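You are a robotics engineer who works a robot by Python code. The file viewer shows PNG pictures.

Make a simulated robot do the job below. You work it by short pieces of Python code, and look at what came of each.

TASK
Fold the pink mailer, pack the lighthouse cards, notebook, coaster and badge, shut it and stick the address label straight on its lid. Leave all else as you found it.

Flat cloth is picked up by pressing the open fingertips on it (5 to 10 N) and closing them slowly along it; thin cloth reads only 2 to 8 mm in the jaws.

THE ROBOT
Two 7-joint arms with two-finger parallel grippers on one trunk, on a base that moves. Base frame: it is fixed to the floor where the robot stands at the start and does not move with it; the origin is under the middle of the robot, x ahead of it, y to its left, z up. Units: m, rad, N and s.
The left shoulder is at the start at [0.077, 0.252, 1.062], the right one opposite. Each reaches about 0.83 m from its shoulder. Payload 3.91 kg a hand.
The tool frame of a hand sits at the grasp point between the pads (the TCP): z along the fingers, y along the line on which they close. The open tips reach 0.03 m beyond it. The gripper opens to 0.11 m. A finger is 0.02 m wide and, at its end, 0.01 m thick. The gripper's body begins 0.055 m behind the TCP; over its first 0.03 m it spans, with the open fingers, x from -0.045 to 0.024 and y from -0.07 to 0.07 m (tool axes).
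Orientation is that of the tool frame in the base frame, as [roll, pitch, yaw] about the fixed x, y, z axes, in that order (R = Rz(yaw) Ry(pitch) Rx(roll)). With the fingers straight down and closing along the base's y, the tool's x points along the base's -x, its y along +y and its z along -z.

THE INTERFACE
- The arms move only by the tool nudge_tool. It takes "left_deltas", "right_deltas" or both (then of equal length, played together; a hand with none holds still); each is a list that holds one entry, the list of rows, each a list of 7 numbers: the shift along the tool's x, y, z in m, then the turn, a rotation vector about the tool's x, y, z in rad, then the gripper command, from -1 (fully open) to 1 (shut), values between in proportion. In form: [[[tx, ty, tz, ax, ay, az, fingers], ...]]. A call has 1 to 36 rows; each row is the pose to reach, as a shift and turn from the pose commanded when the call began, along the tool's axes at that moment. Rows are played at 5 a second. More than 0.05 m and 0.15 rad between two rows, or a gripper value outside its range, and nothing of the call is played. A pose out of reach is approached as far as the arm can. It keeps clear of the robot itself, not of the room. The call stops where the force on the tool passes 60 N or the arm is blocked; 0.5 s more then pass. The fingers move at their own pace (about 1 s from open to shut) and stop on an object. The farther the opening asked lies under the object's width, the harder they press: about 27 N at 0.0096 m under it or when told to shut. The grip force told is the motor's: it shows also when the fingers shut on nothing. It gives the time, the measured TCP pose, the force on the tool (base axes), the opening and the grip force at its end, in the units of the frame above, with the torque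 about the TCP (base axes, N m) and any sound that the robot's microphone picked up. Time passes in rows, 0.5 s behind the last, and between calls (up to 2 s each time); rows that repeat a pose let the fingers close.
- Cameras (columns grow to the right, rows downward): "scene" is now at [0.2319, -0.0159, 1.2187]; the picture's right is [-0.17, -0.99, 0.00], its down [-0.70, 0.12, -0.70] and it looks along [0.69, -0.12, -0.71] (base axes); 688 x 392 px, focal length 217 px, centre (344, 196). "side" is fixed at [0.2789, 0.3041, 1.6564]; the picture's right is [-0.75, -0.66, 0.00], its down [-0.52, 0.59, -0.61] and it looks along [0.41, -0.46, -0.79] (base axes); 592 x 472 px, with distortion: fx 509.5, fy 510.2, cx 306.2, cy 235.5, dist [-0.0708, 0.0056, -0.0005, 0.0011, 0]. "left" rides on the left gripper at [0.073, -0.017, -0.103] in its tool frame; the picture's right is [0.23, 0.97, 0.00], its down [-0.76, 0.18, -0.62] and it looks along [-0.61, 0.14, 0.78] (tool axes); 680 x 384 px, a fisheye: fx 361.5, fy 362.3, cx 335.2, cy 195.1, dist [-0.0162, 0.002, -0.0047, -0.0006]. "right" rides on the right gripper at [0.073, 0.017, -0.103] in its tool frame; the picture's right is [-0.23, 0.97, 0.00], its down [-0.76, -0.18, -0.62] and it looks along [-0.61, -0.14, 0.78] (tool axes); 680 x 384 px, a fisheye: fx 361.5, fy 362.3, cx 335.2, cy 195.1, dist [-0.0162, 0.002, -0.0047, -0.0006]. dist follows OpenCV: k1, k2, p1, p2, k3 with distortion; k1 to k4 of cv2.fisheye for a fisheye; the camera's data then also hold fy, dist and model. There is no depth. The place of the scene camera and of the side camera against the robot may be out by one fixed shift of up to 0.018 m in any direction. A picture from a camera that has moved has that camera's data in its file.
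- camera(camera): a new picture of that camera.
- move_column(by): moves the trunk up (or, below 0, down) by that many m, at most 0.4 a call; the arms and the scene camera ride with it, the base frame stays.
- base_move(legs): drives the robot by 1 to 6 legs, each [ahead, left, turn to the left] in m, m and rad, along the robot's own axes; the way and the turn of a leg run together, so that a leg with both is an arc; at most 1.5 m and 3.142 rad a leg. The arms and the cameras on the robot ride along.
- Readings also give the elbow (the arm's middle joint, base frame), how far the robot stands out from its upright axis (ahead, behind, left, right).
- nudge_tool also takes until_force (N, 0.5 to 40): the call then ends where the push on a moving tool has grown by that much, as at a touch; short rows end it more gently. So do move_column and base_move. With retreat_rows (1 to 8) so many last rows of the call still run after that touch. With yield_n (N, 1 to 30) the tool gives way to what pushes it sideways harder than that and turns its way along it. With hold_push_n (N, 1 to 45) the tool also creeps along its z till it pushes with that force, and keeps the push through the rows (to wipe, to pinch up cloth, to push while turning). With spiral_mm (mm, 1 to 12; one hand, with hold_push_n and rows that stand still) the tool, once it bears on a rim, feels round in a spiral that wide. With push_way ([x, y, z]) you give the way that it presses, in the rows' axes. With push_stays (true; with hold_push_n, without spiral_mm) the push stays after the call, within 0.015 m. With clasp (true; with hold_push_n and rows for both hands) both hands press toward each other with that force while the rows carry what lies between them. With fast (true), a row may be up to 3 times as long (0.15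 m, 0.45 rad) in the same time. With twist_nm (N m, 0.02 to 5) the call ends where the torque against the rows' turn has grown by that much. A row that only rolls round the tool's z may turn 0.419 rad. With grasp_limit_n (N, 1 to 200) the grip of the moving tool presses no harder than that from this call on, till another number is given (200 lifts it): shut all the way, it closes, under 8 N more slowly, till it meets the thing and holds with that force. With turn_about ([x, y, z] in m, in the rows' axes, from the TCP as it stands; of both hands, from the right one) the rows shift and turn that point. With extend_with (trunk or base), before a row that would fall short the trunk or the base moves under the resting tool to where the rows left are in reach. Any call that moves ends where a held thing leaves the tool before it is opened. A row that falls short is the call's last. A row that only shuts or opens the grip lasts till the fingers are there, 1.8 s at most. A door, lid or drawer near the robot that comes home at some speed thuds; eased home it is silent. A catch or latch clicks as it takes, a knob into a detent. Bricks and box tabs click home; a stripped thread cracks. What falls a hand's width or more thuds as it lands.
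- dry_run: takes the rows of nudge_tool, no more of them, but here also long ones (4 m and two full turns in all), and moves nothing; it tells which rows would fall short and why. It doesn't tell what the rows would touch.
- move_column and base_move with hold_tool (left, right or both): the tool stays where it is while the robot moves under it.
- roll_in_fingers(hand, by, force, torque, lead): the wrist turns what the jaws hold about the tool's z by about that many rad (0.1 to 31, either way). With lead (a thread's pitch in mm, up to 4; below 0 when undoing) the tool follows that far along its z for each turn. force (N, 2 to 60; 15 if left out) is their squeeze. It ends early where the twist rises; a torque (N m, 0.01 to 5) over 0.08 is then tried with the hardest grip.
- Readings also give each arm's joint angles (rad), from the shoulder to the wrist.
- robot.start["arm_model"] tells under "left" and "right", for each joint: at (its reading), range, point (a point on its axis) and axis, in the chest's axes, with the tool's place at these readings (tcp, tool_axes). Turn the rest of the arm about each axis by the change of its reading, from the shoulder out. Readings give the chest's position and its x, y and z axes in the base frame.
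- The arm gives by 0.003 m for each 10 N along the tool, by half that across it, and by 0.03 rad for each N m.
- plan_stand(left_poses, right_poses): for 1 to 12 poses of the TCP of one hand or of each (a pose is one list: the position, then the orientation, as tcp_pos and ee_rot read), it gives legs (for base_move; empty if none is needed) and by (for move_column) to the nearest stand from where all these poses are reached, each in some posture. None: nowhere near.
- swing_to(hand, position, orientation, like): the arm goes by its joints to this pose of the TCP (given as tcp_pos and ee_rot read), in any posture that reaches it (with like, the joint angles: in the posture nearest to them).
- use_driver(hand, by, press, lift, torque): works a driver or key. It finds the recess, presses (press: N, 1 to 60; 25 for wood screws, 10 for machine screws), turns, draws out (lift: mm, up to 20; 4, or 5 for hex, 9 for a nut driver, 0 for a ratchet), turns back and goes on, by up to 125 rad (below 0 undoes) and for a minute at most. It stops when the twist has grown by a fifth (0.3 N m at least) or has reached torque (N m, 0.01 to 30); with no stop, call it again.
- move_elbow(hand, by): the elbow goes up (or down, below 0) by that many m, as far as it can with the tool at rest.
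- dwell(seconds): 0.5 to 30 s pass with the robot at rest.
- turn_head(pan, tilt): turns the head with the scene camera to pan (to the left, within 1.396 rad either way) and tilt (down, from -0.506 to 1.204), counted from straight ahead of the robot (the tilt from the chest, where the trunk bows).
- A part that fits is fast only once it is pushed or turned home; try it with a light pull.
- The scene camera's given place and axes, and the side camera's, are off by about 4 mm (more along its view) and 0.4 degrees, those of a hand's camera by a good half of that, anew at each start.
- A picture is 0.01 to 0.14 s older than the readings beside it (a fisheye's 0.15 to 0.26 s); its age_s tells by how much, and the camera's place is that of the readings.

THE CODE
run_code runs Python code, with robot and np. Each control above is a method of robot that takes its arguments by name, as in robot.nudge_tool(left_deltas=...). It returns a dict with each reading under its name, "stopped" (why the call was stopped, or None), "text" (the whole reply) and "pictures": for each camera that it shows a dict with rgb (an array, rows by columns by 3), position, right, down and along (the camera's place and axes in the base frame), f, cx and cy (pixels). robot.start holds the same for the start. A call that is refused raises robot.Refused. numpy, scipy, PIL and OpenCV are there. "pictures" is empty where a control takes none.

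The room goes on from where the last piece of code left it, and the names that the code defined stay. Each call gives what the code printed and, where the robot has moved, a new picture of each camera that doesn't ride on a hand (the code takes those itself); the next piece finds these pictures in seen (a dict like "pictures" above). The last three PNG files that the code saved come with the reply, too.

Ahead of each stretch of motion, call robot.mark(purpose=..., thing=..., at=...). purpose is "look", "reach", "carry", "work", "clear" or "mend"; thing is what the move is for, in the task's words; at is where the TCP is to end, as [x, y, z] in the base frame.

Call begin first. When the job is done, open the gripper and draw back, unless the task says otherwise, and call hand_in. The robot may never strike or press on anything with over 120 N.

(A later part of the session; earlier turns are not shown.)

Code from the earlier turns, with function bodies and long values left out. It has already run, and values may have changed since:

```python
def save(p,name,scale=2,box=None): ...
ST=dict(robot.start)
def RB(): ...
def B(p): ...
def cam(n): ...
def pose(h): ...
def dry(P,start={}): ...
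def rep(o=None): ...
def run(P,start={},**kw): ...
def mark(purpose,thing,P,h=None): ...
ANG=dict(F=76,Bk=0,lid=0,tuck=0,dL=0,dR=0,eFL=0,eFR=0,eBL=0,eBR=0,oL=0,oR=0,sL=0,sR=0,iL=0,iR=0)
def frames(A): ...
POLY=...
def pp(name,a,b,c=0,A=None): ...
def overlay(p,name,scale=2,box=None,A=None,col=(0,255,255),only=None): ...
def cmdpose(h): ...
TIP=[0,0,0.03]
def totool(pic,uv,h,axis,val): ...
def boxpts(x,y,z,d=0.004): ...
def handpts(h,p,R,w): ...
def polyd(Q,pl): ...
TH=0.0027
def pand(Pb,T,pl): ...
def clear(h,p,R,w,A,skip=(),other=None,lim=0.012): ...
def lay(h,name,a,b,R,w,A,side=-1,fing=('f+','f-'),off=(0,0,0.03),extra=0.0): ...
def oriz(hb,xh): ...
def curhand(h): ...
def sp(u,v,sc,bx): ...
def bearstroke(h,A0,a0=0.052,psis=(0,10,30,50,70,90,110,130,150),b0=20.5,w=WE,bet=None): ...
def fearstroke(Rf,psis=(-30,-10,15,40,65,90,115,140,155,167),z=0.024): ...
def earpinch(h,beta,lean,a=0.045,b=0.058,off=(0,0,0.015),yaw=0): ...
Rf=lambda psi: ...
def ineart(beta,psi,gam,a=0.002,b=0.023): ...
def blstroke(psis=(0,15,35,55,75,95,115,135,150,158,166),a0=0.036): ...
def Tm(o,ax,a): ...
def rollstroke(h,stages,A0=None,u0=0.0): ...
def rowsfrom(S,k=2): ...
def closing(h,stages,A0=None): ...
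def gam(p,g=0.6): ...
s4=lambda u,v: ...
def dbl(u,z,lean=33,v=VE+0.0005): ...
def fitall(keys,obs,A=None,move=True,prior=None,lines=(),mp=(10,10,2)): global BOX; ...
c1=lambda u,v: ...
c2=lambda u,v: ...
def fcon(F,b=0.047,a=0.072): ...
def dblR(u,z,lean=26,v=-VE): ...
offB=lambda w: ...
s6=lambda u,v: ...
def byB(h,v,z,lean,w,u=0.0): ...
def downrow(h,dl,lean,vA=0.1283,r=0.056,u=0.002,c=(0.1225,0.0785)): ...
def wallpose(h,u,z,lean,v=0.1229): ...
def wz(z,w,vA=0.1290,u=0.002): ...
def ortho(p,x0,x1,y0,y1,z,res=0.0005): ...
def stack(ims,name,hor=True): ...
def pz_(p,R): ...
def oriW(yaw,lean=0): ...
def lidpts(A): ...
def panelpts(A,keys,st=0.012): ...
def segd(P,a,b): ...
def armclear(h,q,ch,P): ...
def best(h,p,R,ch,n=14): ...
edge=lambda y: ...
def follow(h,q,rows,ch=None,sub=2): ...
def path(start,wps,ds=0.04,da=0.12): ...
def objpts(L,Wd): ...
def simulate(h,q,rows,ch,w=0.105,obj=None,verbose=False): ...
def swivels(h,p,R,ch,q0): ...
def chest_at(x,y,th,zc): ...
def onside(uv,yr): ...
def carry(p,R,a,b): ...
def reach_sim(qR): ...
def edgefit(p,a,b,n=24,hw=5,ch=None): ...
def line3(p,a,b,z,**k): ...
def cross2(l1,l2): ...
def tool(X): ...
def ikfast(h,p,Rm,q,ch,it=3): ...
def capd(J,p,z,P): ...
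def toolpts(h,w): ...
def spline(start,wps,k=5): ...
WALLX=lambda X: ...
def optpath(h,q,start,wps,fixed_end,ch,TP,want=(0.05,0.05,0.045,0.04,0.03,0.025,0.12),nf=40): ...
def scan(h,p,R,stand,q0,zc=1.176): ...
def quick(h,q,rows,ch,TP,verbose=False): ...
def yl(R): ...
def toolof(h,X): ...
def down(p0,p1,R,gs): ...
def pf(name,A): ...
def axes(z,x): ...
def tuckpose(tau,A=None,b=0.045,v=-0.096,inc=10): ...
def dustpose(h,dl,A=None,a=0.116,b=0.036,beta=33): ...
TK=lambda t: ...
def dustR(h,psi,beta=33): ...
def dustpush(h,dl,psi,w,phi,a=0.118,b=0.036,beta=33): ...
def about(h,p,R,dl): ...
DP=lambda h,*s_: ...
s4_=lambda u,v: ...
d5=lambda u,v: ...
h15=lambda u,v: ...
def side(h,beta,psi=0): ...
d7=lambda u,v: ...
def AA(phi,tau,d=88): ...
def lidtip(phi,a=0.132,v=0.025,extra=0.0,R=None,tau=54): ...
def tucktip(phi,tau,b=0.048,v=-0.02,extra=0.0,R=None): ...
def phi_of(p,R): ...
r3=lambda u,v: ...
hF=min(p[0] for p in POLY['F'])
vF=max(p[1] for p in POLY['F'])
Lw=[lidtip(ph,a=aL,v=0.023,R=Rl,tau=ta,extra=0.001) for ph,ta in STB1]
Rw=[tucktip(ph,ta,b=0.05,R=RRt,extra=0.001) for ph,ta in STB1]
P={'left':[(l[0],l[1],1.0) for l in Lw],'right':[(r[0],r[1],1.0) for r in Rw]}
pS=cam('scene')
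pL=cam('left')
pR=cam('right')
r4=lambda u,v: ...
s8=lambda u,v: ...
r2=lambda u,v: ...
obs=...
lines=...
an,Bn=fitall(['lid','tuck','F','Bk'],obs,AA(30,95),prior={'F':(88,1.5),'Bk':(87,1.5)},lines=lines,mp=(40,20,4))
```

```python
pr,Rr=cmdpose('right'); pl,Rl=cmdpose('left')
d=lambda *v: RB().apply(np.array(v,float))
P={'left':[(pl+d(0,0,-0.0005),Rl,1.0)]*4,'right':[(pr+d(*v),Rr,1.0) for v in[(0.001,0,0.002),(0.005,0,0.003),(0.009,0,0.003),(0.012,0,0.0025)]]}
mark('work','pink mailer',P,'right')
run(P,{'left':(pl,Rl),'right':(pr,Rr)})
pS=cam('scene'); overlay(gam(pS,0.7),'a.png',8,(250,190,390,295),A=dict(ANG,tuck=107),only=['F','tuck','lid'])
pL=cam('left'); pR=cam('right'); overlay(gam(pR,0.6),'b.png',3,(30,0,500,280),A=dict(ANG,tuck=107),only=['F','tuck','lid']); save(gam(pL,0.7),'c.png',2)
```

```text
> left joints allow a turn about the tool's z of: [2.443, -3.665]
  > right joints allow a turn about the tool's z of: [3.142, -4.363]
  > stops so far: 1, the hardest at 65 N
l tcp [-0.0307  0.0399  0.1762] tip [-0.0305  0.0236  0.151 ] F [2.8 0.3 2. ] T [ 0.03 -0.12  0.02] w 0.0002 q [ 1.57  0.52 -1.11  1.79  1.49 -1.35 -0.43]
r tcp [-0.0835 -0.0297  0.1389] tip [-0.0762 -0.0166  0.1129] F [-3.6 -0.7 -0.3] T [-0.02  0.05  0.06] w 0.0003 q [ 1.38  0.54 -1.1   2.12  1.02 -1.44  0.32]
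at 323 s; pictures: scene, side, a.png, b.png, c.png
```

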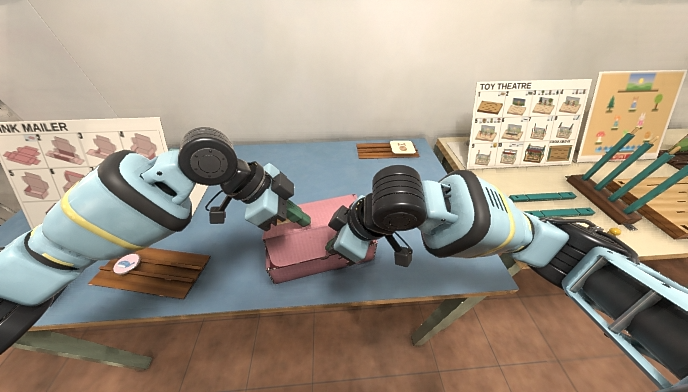

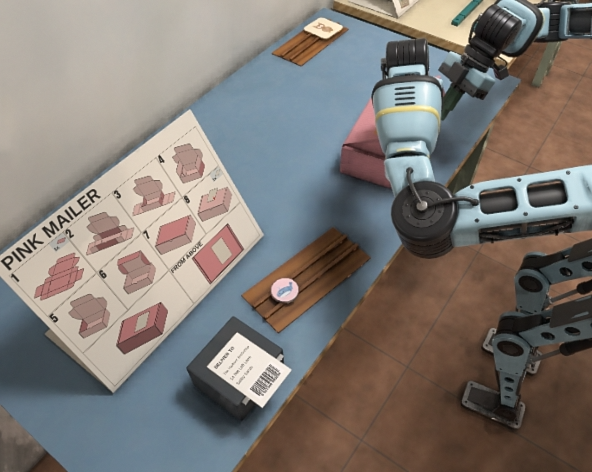

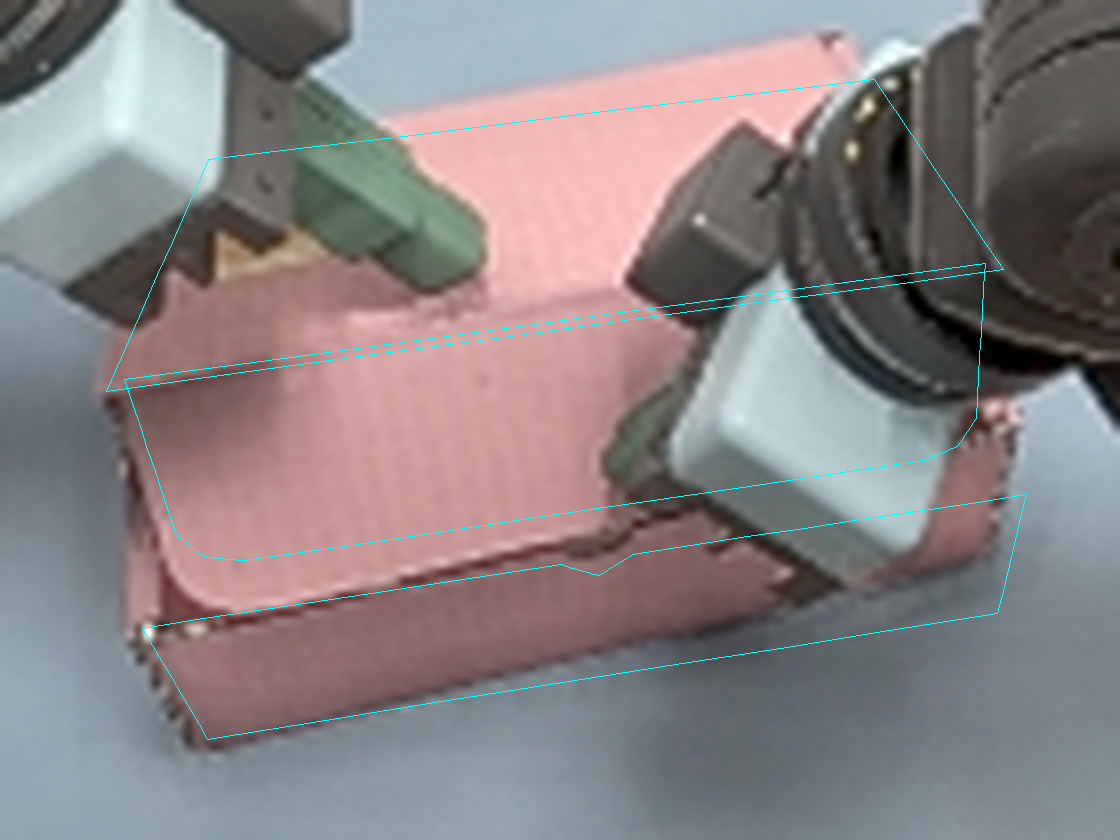

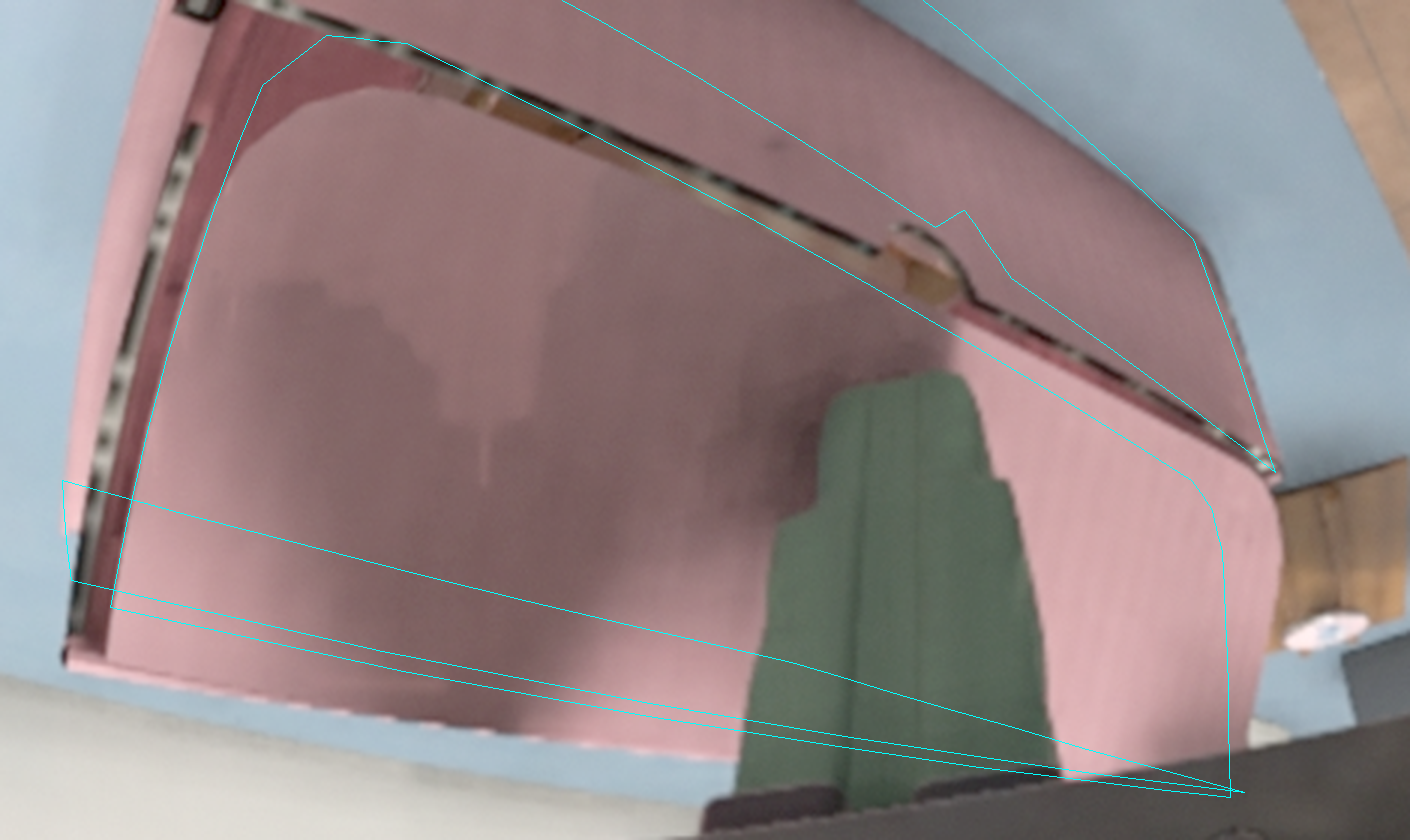

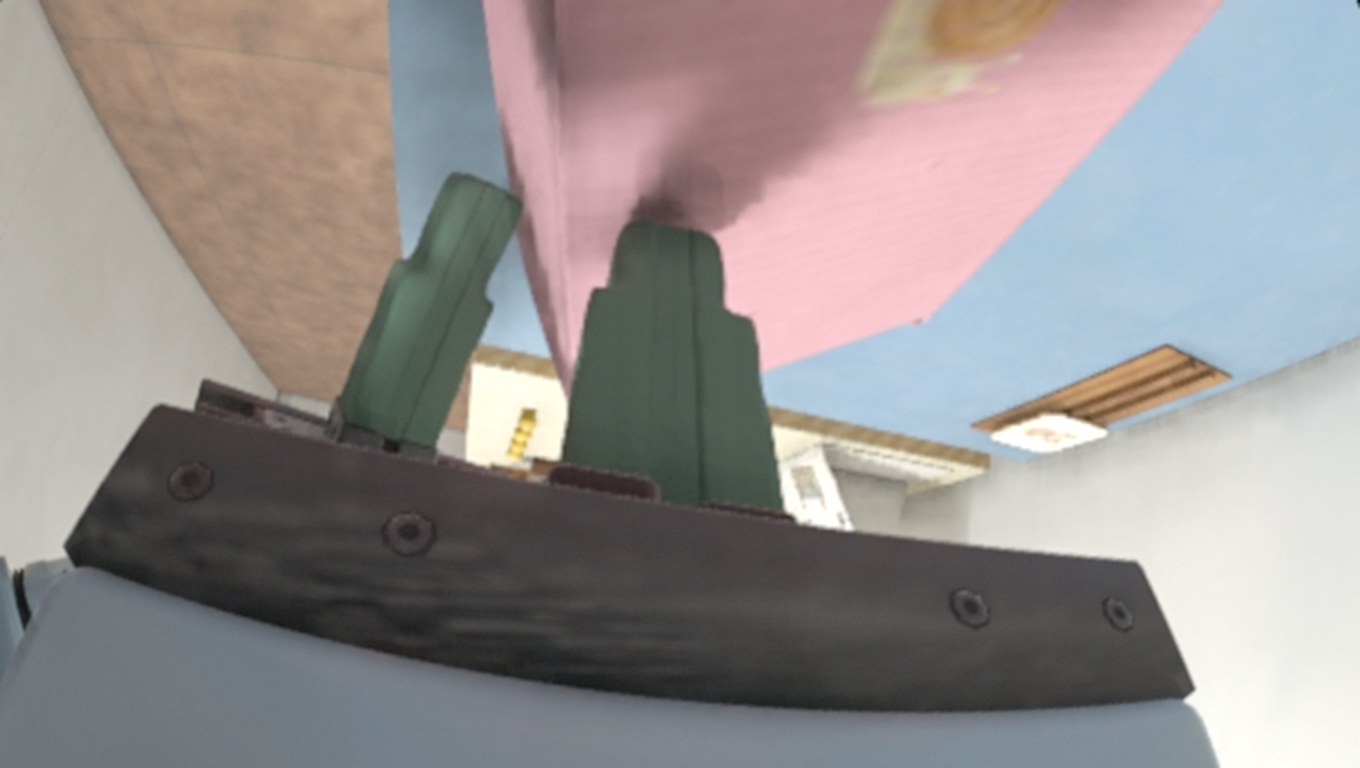

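```python
r3=lambda u,v:sp(u,v,3,(30,0))
obs=[(pR,('lid',0.1645,-0.1145,-TH),r3(64,664)),(pR,('F',hF,vF,-TH),r3(1280,464)),(pR,('F',0,vF,-TH),r3(1202,240)),(pR,('F',hF+0.01,0,-TH/2),r3(912,229)),
     (pS,('F',0.002,vF,-TH),s8(192,748)),(pS,('F',hF,vF,-TH),s8(132,638)),(pS,('F',hF,-vF,-TH),s8(1020,420)),(pS,('lid',0.1645,0.1145,-TH),s8(96,392)),
     (pL,('lid',0.0,-0.1145,-TH),r2(918,321))]
lines=[(pR,('tuck',0.072,-0.09,-TH),('tuck',0.072,0.09,-TH),r3(*uv)) for uv in[(480,110),(650,182),(900,290),(1100,385)]]+\
      [(pR,('F',hF,-0.09,-TH/2),('F',hF,0.09,-TH/2),r3(*uv)) for uv in[(290,14),(680,168),(1100,368)]]+\
      [(pS,('tuck',0.072,-0.09,-TH),('tuck',0.072,0.09,-TH),s8(*uv)) for uv in[(280,604),(520,548)]]
an,Bn=fitall(['lid','tuck','F','Bk'],obs,dict(ANG),prior={'F':(88,1.5),'Bk':(88,1.5)},lines=lines,mp=(40,20,10)); print(Bn)
BOX=Bn; ANG.update(an)
print('phi',180-ANG['Bk']-ANG['lid'],'tuck tip outer',pp('tuck',0.072,0,-TH),'front top inner',pp('F',hF,0,0)); rep()
def contact(h,name,A=None):
    A=A or ANG; p,R=pose(h); H=handpts(h,p,R,ST[h+'_width']); Pb=np.vstack([H['f+'],H['f-']]); _,L,d=pand(Pb,frames(A)[name],POLY[name]); m=d<=1e-4; k=np.argmax(L[m,2]); return L[m][k].round(4),Pb[m][k].round(4)
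print(contact('left','lid'),contact('right','tuck'))
```

```text
{'lid': 60.7, 'tuck': 97.6, 'F': 88.8, 'Bk': 91.4, 'du': 10.7, 'dv': 6.7, 'da': 5.3} [-0.7  0.1  0.3  0.8 -0.7 -2.7  1.2  2.4  2.8  0.3  2.  -0.3 -1.2  1.7  0.7  0.3  1.7 -1.9  0.2  1.2 -0.  -1.2  0.5  0.6 -0.8 -0.9 -1.   0.5  2.3  0.3  0.3
  0.5]
{'c': array([ 0.7401, -0.5263,  0.8033]), 'a': np.float64(0.2915167382517693)}
phi 27.91964368099486 tuck tip outer [-0.0891  0.      0.0853] front top inner [-0.0838  0.      0.0759]
  > left joints allow a turn about the tool's z of: [2.443, -3.665]
  > right joints allow a turn about the tool's z of: [3.142, -4.363]
  > stops so far: 1, the hardest at 65 N
l tcp [-0.0381  0.0368  0.1762] tip [-0.0394  0.0206  0.151 ] F [2.8 0.1 2. ] T [ 0.02 -0.12  0.02] w 0.0002 q [ 1.57  0.52 -1.11  1.79  1.49 -1.35 -0.43]
r tcp [-0.0971 -0.0275  0.1389] tip [-0.0887 -0.0152  0.1129] F [-3.7 -0.4 -0.3] T [-0.01  0.06  0.06] w 0.0003 q [ 1.38  0.54 -1.1   2.12  1.02 -1.44  0.32]
(array([ 0.1479,  0.0298, -0.0019]), array([-0.0488,  0.0298,  0.1455])) (array([ 0.0367, -0.0139, -0.0011]), array([-0.0754, -0.0139,  0.1179]))
at 323 s; pictures: none, as the robot has not moved
```

```python
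pr,Rr=cmdpose('right'); pl,Rl=cmdpose('left'); ANG['Bk']=89.0; ANG['lid']=180-89-27.9
print(contact('left','lid'),contact('right','tuck'))
def LT(phi,a,v,ex=0.0): return lidtip(phi,a=a,v=v,R=Rl,extra=ex)
def RT(phi,tau,b,v,ex=0.0): return tucktip(phi,tau,b=b,v=v,R=Rr,extra=ex)
SEQ=[(28,0.142,0.021, 90,0.044,-0.019),(28,0.142,0.021, 80,0.046,-0.017),(28.5,0.138,0.019, 72,0.050,-0.013),(29,0.122,0.010, 68,0.054,-0.009),(29.5,0.104,0.000, 68,0.057,-0.006),(30,0.088,-0.008, 70,0.058,-0.005)]
Lw=[LT(s[0],s[1],s[2]) for s in SEQ]; Rw=[RT(s[0],s[3],s[4],s[5]) for s in SEQ]
print('now',B(pl+Rl.apply(TIP)),B(pr+Rr.apply(TIP)))
for s,l,r in zip(SEQ,Lw,Rw):
    A=AA(s[0],s[3]); print(B(l[0]+l[1].apply(TIP)),B(r[0]+r[1].apply(TIP)),clear('right',r[0],r[1],0,A,skip=(('f','tuck'),),other=('left',l[0],l[1],0)),clear('left',l[0],l[1],0,A,skip=(('f','lid'),)))
for ph,ta,b in[(30,85,.06),(30,100,.06),(30,108,.06),(27,107,.057),(24,105,.053),(22,103,.049)]:
    l=LT(ph,0.088,-0.008); r=RT(ph,ta,b,-0.005); A=AA(ph,ta)
    H=handpts('right',r[0],r[1],0); Pb=np.vstack([H['f+'],H['f-']]); d_,L,_=pand(Pb,frames(A)['tuck'],POLY['tuck'])
    print(ph,ta,B(l[0]+l[1].apply(TIP)),B(r[0]+r[1].apply(TIP)),L[np.argmin(d_)].round(3),'edge',pp('tuck',0.072,0,-TH,A).round(4),clear('right',r[0],r[1],0,A,skip=(('f','tuck'),),other=('left',l[0],l[1],0)),clear('left',l[0],l[1],0,A,skip=(('f','lid'),)))
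dry({'left':Lw,'right':Rw},{'left':(pl,Rl),'right':(pr,Rr)})
```

```text
(array([ 0.1507,  0.0298, -0.0004]), array([-0.0488,  0.0298,  0.1455])) (array([ 0.0378, -0.0139, -0.0041]), array([-0.0754, -0.0139,  0.1179]))
now [-0.0409  0.0205  0.1501] [-0.0868 -0.015   0.113 ]
[-0.0356  0.021   0.1518] [-0.0913 -0.014   0.1155] {} {}
[-0.0356  0.021   0.1518] [-0.0975 -0.012   0.1181] {} {}
[-0.0314  0.019   0.151 ] [-0.1038 -0.008   0.1212] {} {}
[-0.0167  0.01    0.1443] [-0.1089 -0.004   0.1234] {} {}
[-0.0004  0.      0.1363] [-0.1109 -0.001   0.1232] {} {}
[ 0.014  -0.008   0.1291] [-0.11   -0.      0.1225] {} {}
30 85 [ 0.014  -0.008   0.1291] [-0.1012 -0.      0.1103] [ 0.053  0.001 -0.003] edge [-0.0992  0.      0.0994] {} {}
30 100 [ 0.014  -0.008   0.1291] [-0.0896 -0.      0.1026] [ 0.054  0.001 -0.003] edge [-0.0826  0.      0.0904] {} {}
30 108 [ 0.014  -0.008   0.1291] [-0.0826 -0.      0.0996] [ 0.055  0.001 -0.003] edge [-0.073   0.      0.0874] {} {}
27 107 [ 0.0112 -0.008   0.1251] [-0.0843 -0.      0.0944] [ 0.052  0.001 -0.003] edge [-0.0747  0.      0.0794] {} {}
24 105 [ 0.0086 -0.008   0.1209] [-0.0865 -0.      0.0903] [ 0.048  0.001 -0.003] edge [-0.0771  0.      0.0714] {'f-/F': 11} {}
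22 103 [ 0.007 -0.008  0.118] [-0.0881 -0.      0.089 ] [ 0.044  0.001 -0.003] edge [-0.0793  0.      0.0662] {'f-/F': 10} {}
every row is in reach
at 323 s; pictures: scene, side
```

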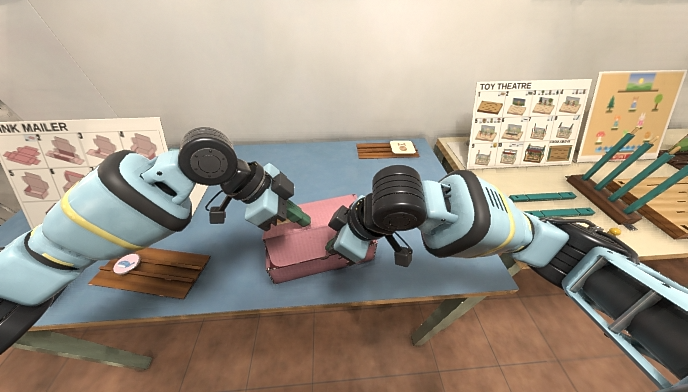

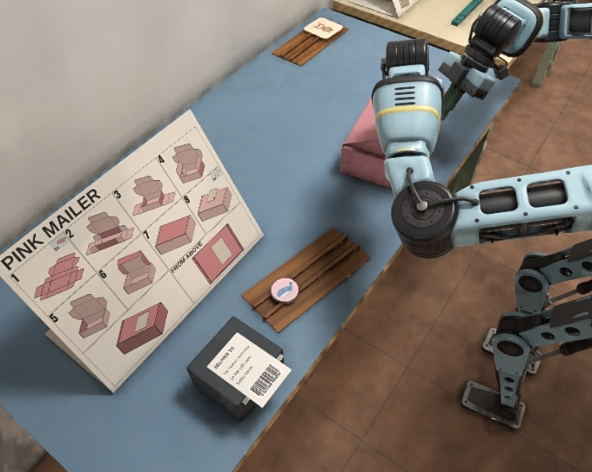

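```python
Lw[0]=(pl+d(0.002,0,0.0005),Rl,1.0); Lw[1]=(pl+d(0.004,0,0.001),Rl,1.0)
P={'left':Lw,'right':Rw}
mark('mend','pink mailer',P,'right')
run(P,{'left':(pl,Rl),'right':(pr,Rr)})
A_=AA(30,70)
pS=cam('scene'); overlay(gam(pS,0.7),'a.png',8,(250,190,390,295),A=A_,only=['F','tuck','lid'])
pL=cam('left'); pR=cam('right'); overlay(gam(pR,0.6),'b.png',3,(30,0,500,280),A=A_,only=['F','tuck','lid']); overlay(gam(pL,0.7),'c.png',2,None,A=A_,only=['lid'])
```

```text
> left joints allow a turn about the tool's z of: [2.269, -3.84]
  > right joints allow a turn about the tool's z of: [3.142, -4.712]
  > stops so far: 1, the hardest at 65 N
l tcp [0.0138 0.0105 0.1545] tip [ 0.0123 -0.0058  0.1293] F [-0.4  0.1 -0.2] T [0.   0.   0.01] w 0.0002 q [ 1.58  0.38 -1.12  1.49  1.49 -1.33 -0.59]
r tcp [-0.1186 -0.0127  0.1497] tip [-0.1099 -0.0003  0.1238] F [-0.6 -1.4  0.3] T [ 0.02 -0.02 -0.01] w 0.0003 q [ 1.39  0.5  -1.11  2.19  0.99 -1.49  0.41]
at 324 s; pictures: scene, side, a.png, b.png, c.png
```

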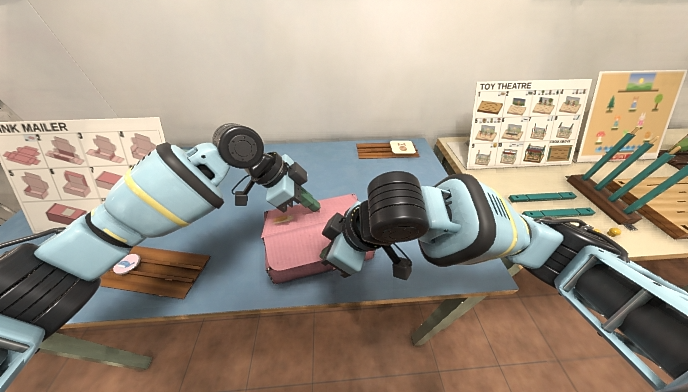

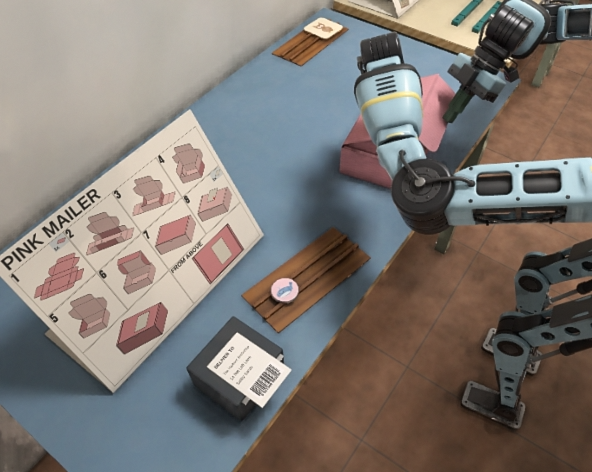

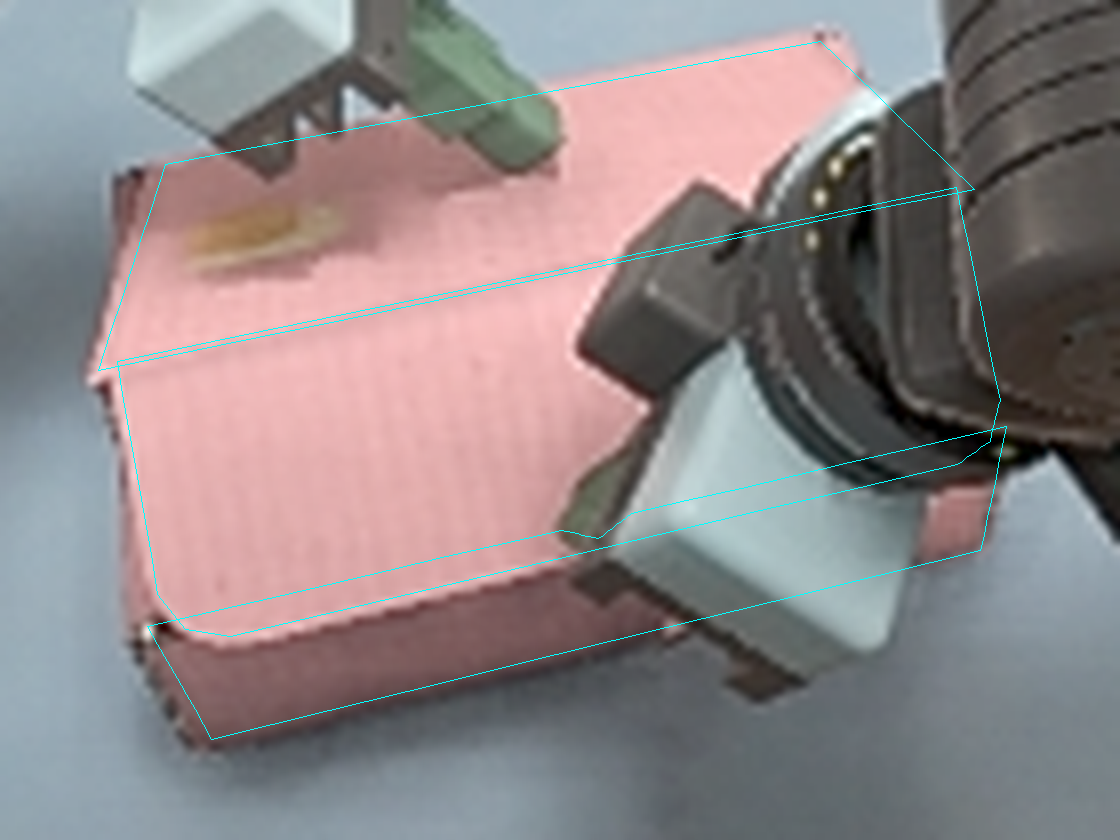

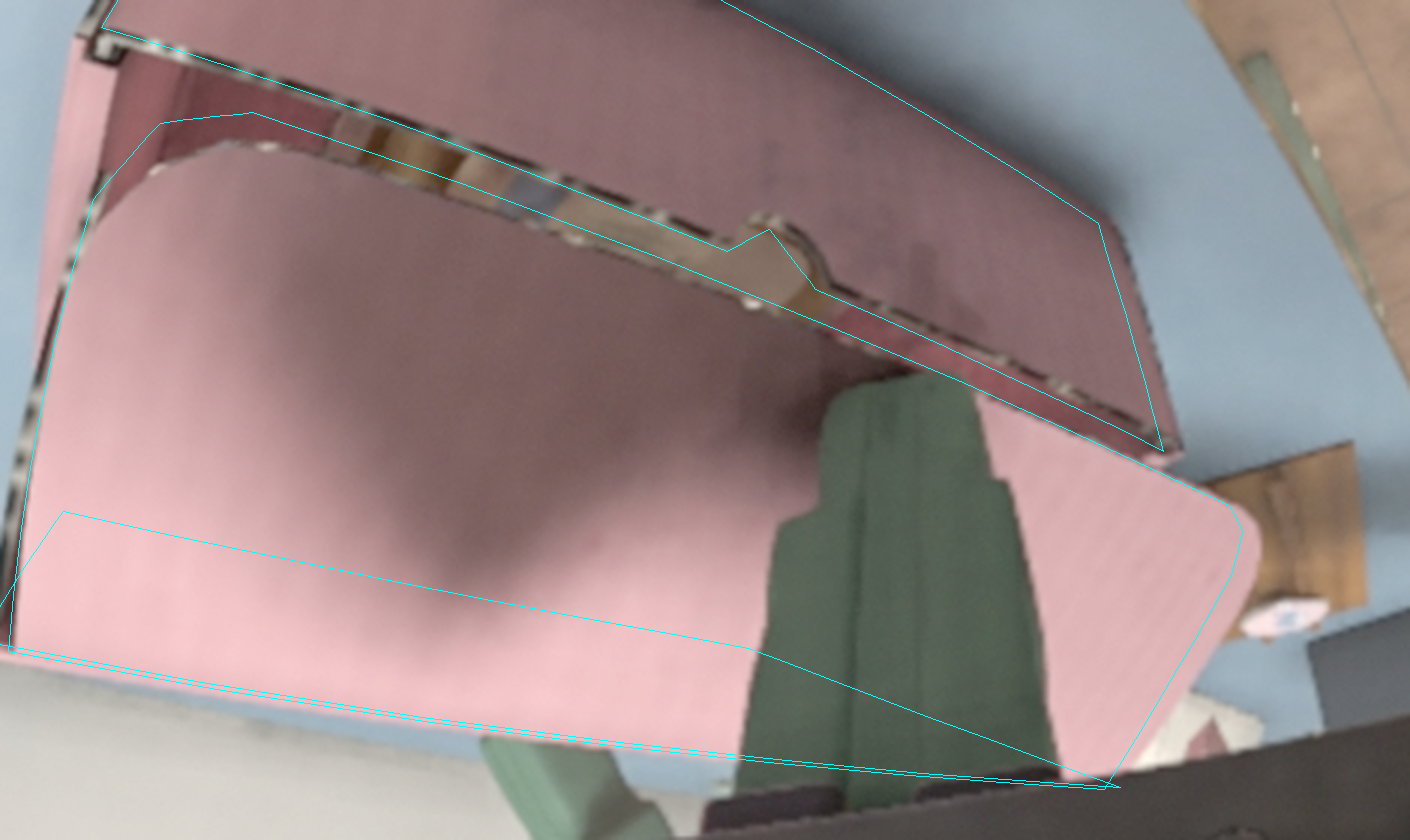

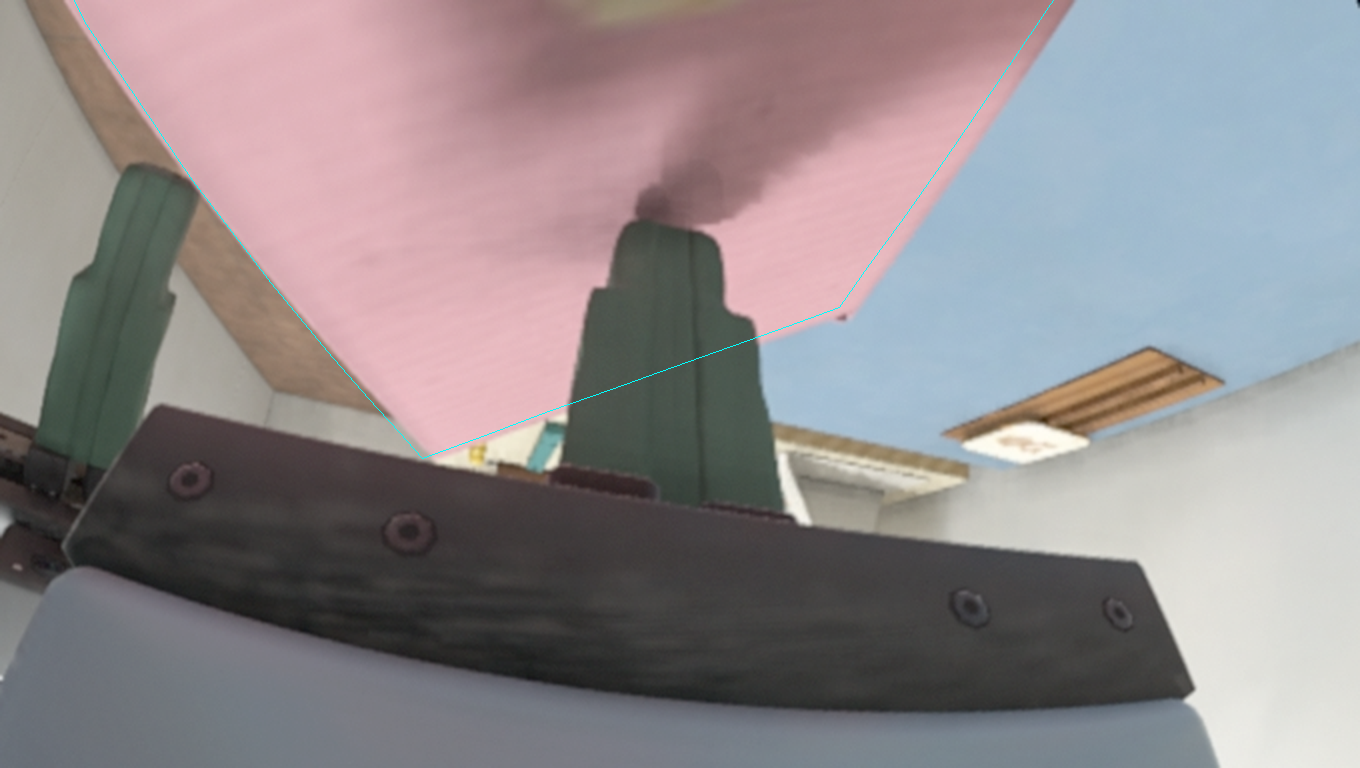

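```python
pr,Rr=cmdpose('right'); pl,Rl=cmdpose('left')
SEQ=[(29.5,77,0.0585),(29.5,84,0.058),(29.5,91,0.057),(29.5,97,0.056),(29.5,102,0.055),(29.5,106,0.054),(29.5,109,0.053)]
Lw=[LT(s[0],0.088,-0.007,ex=0.001+0.00025*i) for i,s in enumerate(SEQ)]; Rw=[RT(s[0],s[1],s[2],-0.005,ex=0.0015) for s in SEQ]
P={'left':Lw,'right':Rw}
mark('work','pink mailer',P,'right')
run(P,{'left':(pl,Rl),'right':(pr,Rr)})
A_=AA(29.5,108)
pS=cam('scene'); overlay(gam(pS,0.7),'a.png',8,(250,190,390,295),A=A_,only=['F','tuck','lid'])
pL=cam('left'); pR=cam('right'); overlay(gam(pR,0.6),'b.png',3,(30,0,500,280),A=A_,only=['F','tuck','lid']); overlay(gam(pL,0.7),'c.png',2,None,A=A_,only=['lid'])
```

```text
> left joints allow a turn about the tool's z of: [2.269, -3.665]
  > right joints allow a turn about the tool's z of: [3.316, -4.538]
  > stops so far: 1, the hardest at 65 N
l tcp [0.0155 0.008  0.1535] tip [ 0.0142 -0.0083  0.1283] F [3.5 0.4 3.4] T [-0.04 -0.06  0.  ] w 0.0002 q [ 1.58  0.38 -1.12  1.49  1.48 -1.33 -0.59]
r tcp [-0.0904 -0.0108  0.1298] tip [-0.082   0.0017  0.1038] F [-4.3 -1.  -1.3] T [-0.07  0.11  0.08] w 0.0003 q [ 1.39  0.49 -1.13  2.07  0.99 -1.41  0.32]
at 326 s; pictures: scene, side, a.png, b.png, c.png
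```

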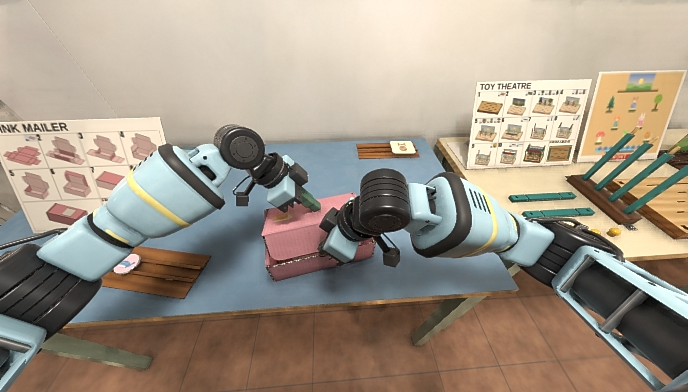

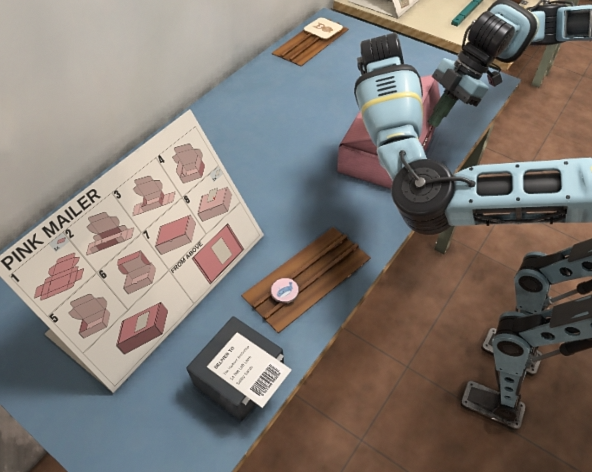

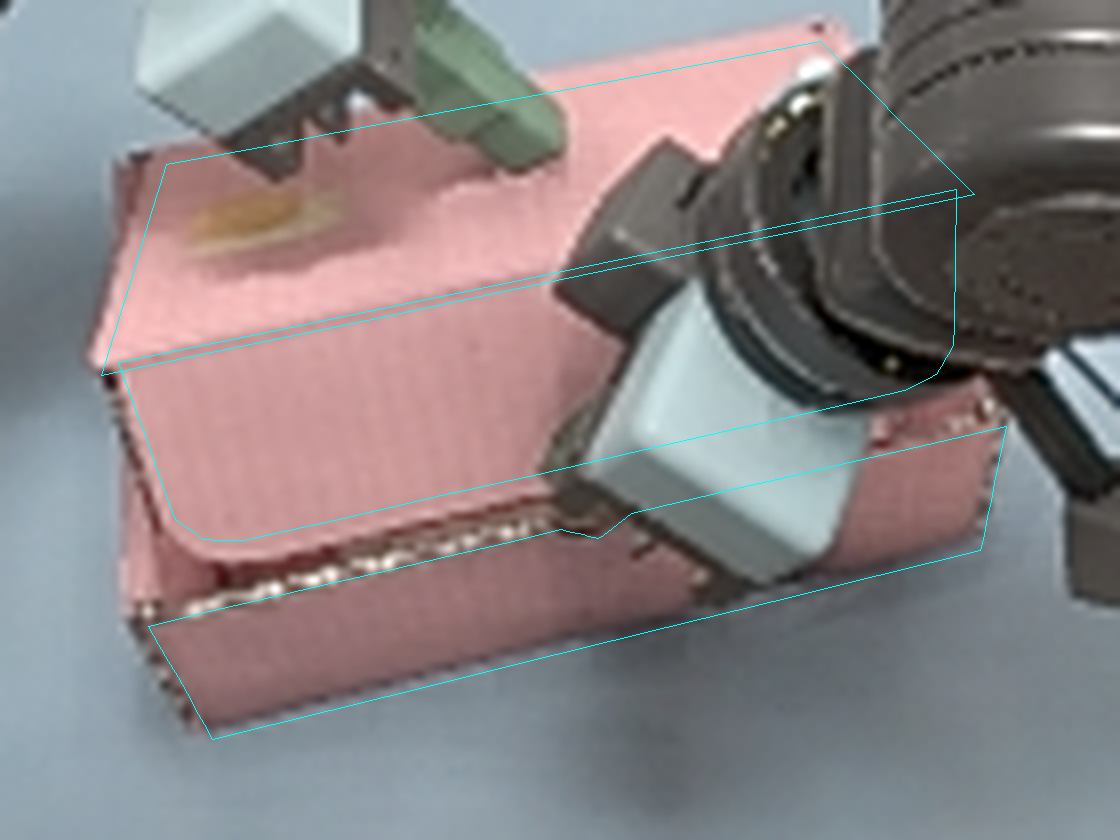

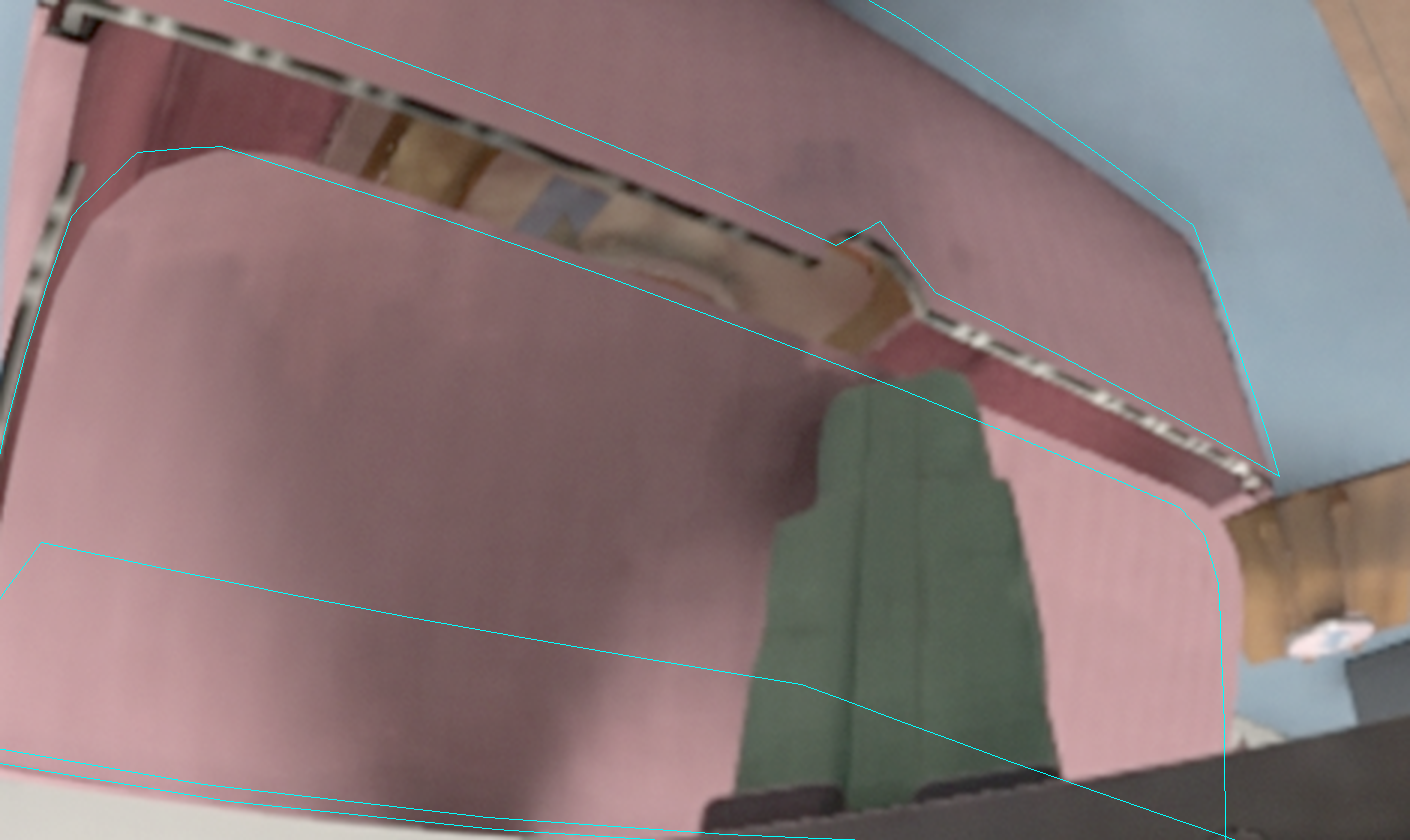

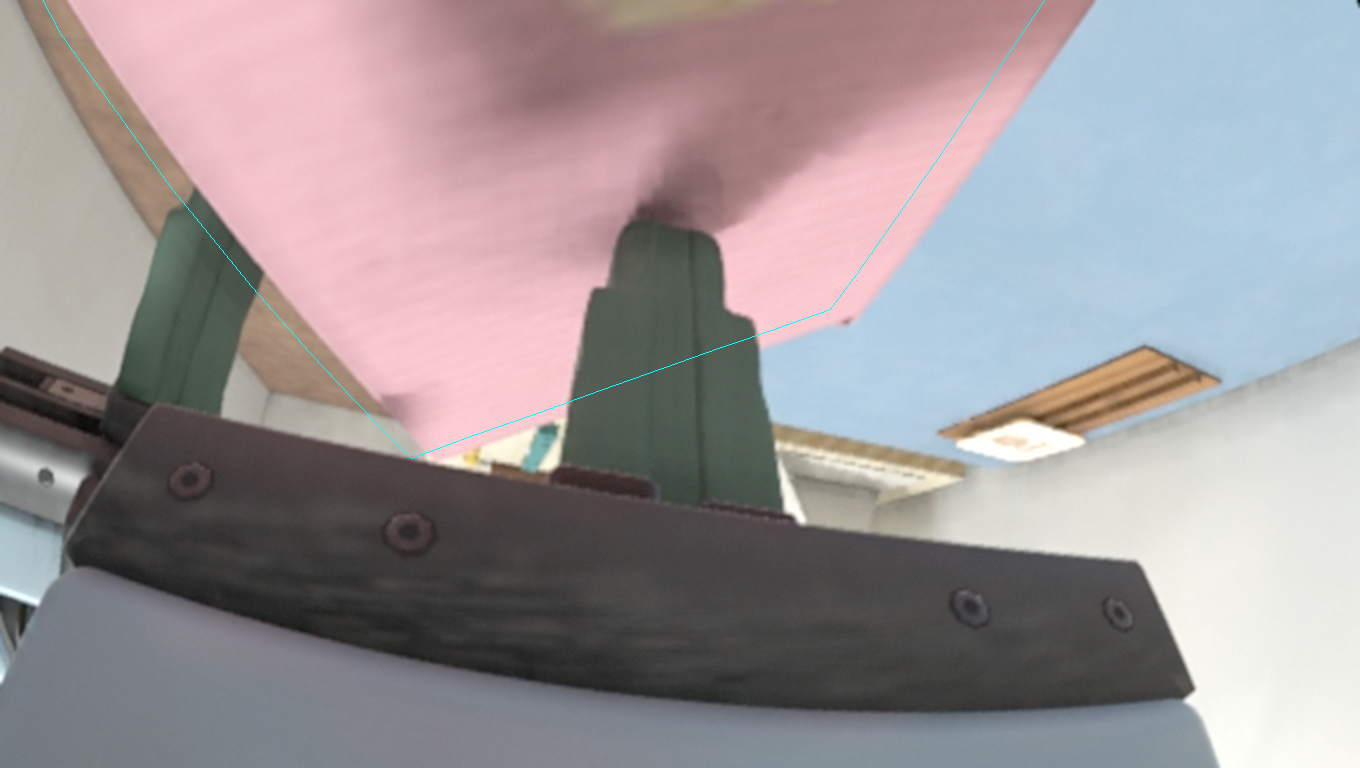

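```python
obs=[(pR,('F',hF,vF,-TH),r3(1272,482)),(pR,('F',0,vF,-TH),r3(1190,256)),(pR,('F',hF+0.01,0,-TH/2),r3(856,238)),
     (pS,('F',0.002,vF,-TH),s8(192,730)),(pS,('F',hF,vF,-TH),s8(130,620)),(pS,('F',hF,-vF,-TH),s8(1008,412)),(pS,('lid',0.1645,0.1145,-TH),s8(92,368)),
     (pL,('lid',0.0,-0.1145,-TH),r2(847,322)),(pL,('lid',0.1645,-0.1145,-TH),r2(432,461))]
lines=[(pR,('tuck',0.072,-0.09,-TH),('tuck',0.072,0.09,-TH),r3(*uv)) for uv in[(380,182),(520,231),(830,345),(1100,457)]]+\
      [(pR,('F',hF,-0.09,-TH/2),('F',hF,0.09,-TH/2),r3(*uv)) for uv in[(160,24),(560,165),(1100,400)]]+\
      [(pS,('tuck',0.072,-0.09,-TH),('tuck',0.072,0.09,-TH),s8(*uv)) for uv in[(280,556),(520,500)]]+\
      [(pS,('F',hF,-0.09,-TH/2),('F',hF,0.09,-TH/2),s8(*uv)) for uv in[(270,588),(500,533)]]
an,Bn=fitall(['lid','tuck','F','Bk'],obs,A_,prior={'F':(88,1.5),'Bk':(88,1.5)},lines=lines,mp=(40,20,10)); print(Bn)
BOX=Bn; ANG.update(an)
print('phi',180-ANG['Bk']-ANG['lid'],'tuck tip outer',pp('tuck',0.072,0,-TH),'front top inner',pp('F',hF,0,0)); rep()
print(contact('left','lid'),contact('right','tuck'))
```

```text
{'lid': 60.9, 'tuck': 102.3, 'F': 87.7, 'Bk': 90.5, 'du': 8.6, 'dv': 1.8, 'da': 0.4} [-0.9  0.4 -2.9 -6.6  1.6  2.2  2.2 -0.4  1.8 -0.6 -1.4  0.1  0.4 -1.2  3.3 -2.7 -2.2  0.7  0.4  0.7 -0.2 -0.4  0.5  1.  -0.3 -1.2 -1.3 -0.8 -0.8 -0.2  1.7
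  0.2  0.1  0. ]
{'c': array([ 0.7478, -0.5222,  0.8033]), 'a': np.float64(0.29794204538038666)}
phi 28.601107766899005 tuck tip outer [-0.0821  0.      0.0854] front top inner [-0.0853  0.      0.0758]
  > left joints allow a turn about the tool's z of: [2.269, -3.665]
  > right joints allow a turn about the tool's z of: [3.316, -4.538]
  > stops so far: 1, the hardest at 65 N
l tcp [0.007  0.0062 0.1535] tip [ 0.0055 -0.0101  0.1283] F [3.5 0.4 3.4] T [-0.04 -0.06  0.  ] w 0.0002 q [ 1.58  0.38 -1.12  1.49  1.48 -1.33 -0.59]
r tcp [-0.0991 -0.0119  0.1298] tip [-0.0906  0.0005  0.1038] F [-4.3 -1.  -1.3] T [-0.07  0.12  0.08] w 0.0003 q [ 1.39  0.49 -1.13  2.07  0.99 -1.41  0.32]
(array([ 0.0985, -0.0008, -0.0012]), array([-0.0037, -0.0008,  0.1229])) (array([ 0.0482,  0.0017, -0.0046]), array([-0.0773,  0.0017,  0.1087]))
at 326 s; pictures: none, as the robot has not moved
```

```python
pr,Rr=cmdpose('right'); pl,Rl=cmdpose('left')
dl=[(-0.001,0,-0.0015),(-0.002,0,-0.004),(-0.003,0,-0.0068),(-0.004,0,-0.0095),(-0.005,0,-0.012)]
dr=[(0.0015,0,-0.0015),(0.003,0,-0.005),(0.004,0,-0.009),(0.004,0,-0.012),(0.003,0,-0.014)]
P={'left':[(pl+d(*v),Rl,1.0) for v in dl],'right':[(pr+d(*v),Rr,1.0) for v in dr]}
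mark('work','pink mailer',P,'left')
run(P,{'left':(pl,Rl),'right':(pr,Rr)})
A_=AA(22,103)
pS=cam('scene'); overlay(gam(pS,0.7),'a.png',8,(250,190,390,295),A=A_,only=['F','lid'])
pL=cam('left'); pR=cam('right'); overlay(gam(pR,0.6),'b.png',3,(30,0,500,280),A=A_,only=['F','lid'])
```

```text
> left joints allow a turn about the tool's z of: [2.269, -3.665]
  > right joints allow a turn about the tool's z of: [3.491, -4.538]
  > stops so far: 1, the hardest at 65 N
l tcp [0.0031 0.0072 0.1444] tip [ 0.0017 -0.0091  0.1193] F [3.5 0.8 7.1] T [-0.01 -0.05  0.03] w 0.0002 q [ 1.57  0.39 -1.15  1.51  1.48 -1.3  -0.59]
r tcp [-0.0958 -0.0125  0.1149] tip [-0.0873 -0.0001  0.0889] F [-3.1  0.  -2.6] T [-0.01  0.14  0.01] w 0.0003 q [ 1.36  0.49 -1.15  2.05  0.96 -1.39  0.3 ]
at 327 s; pictures: scene, side, a.png, b.png
```

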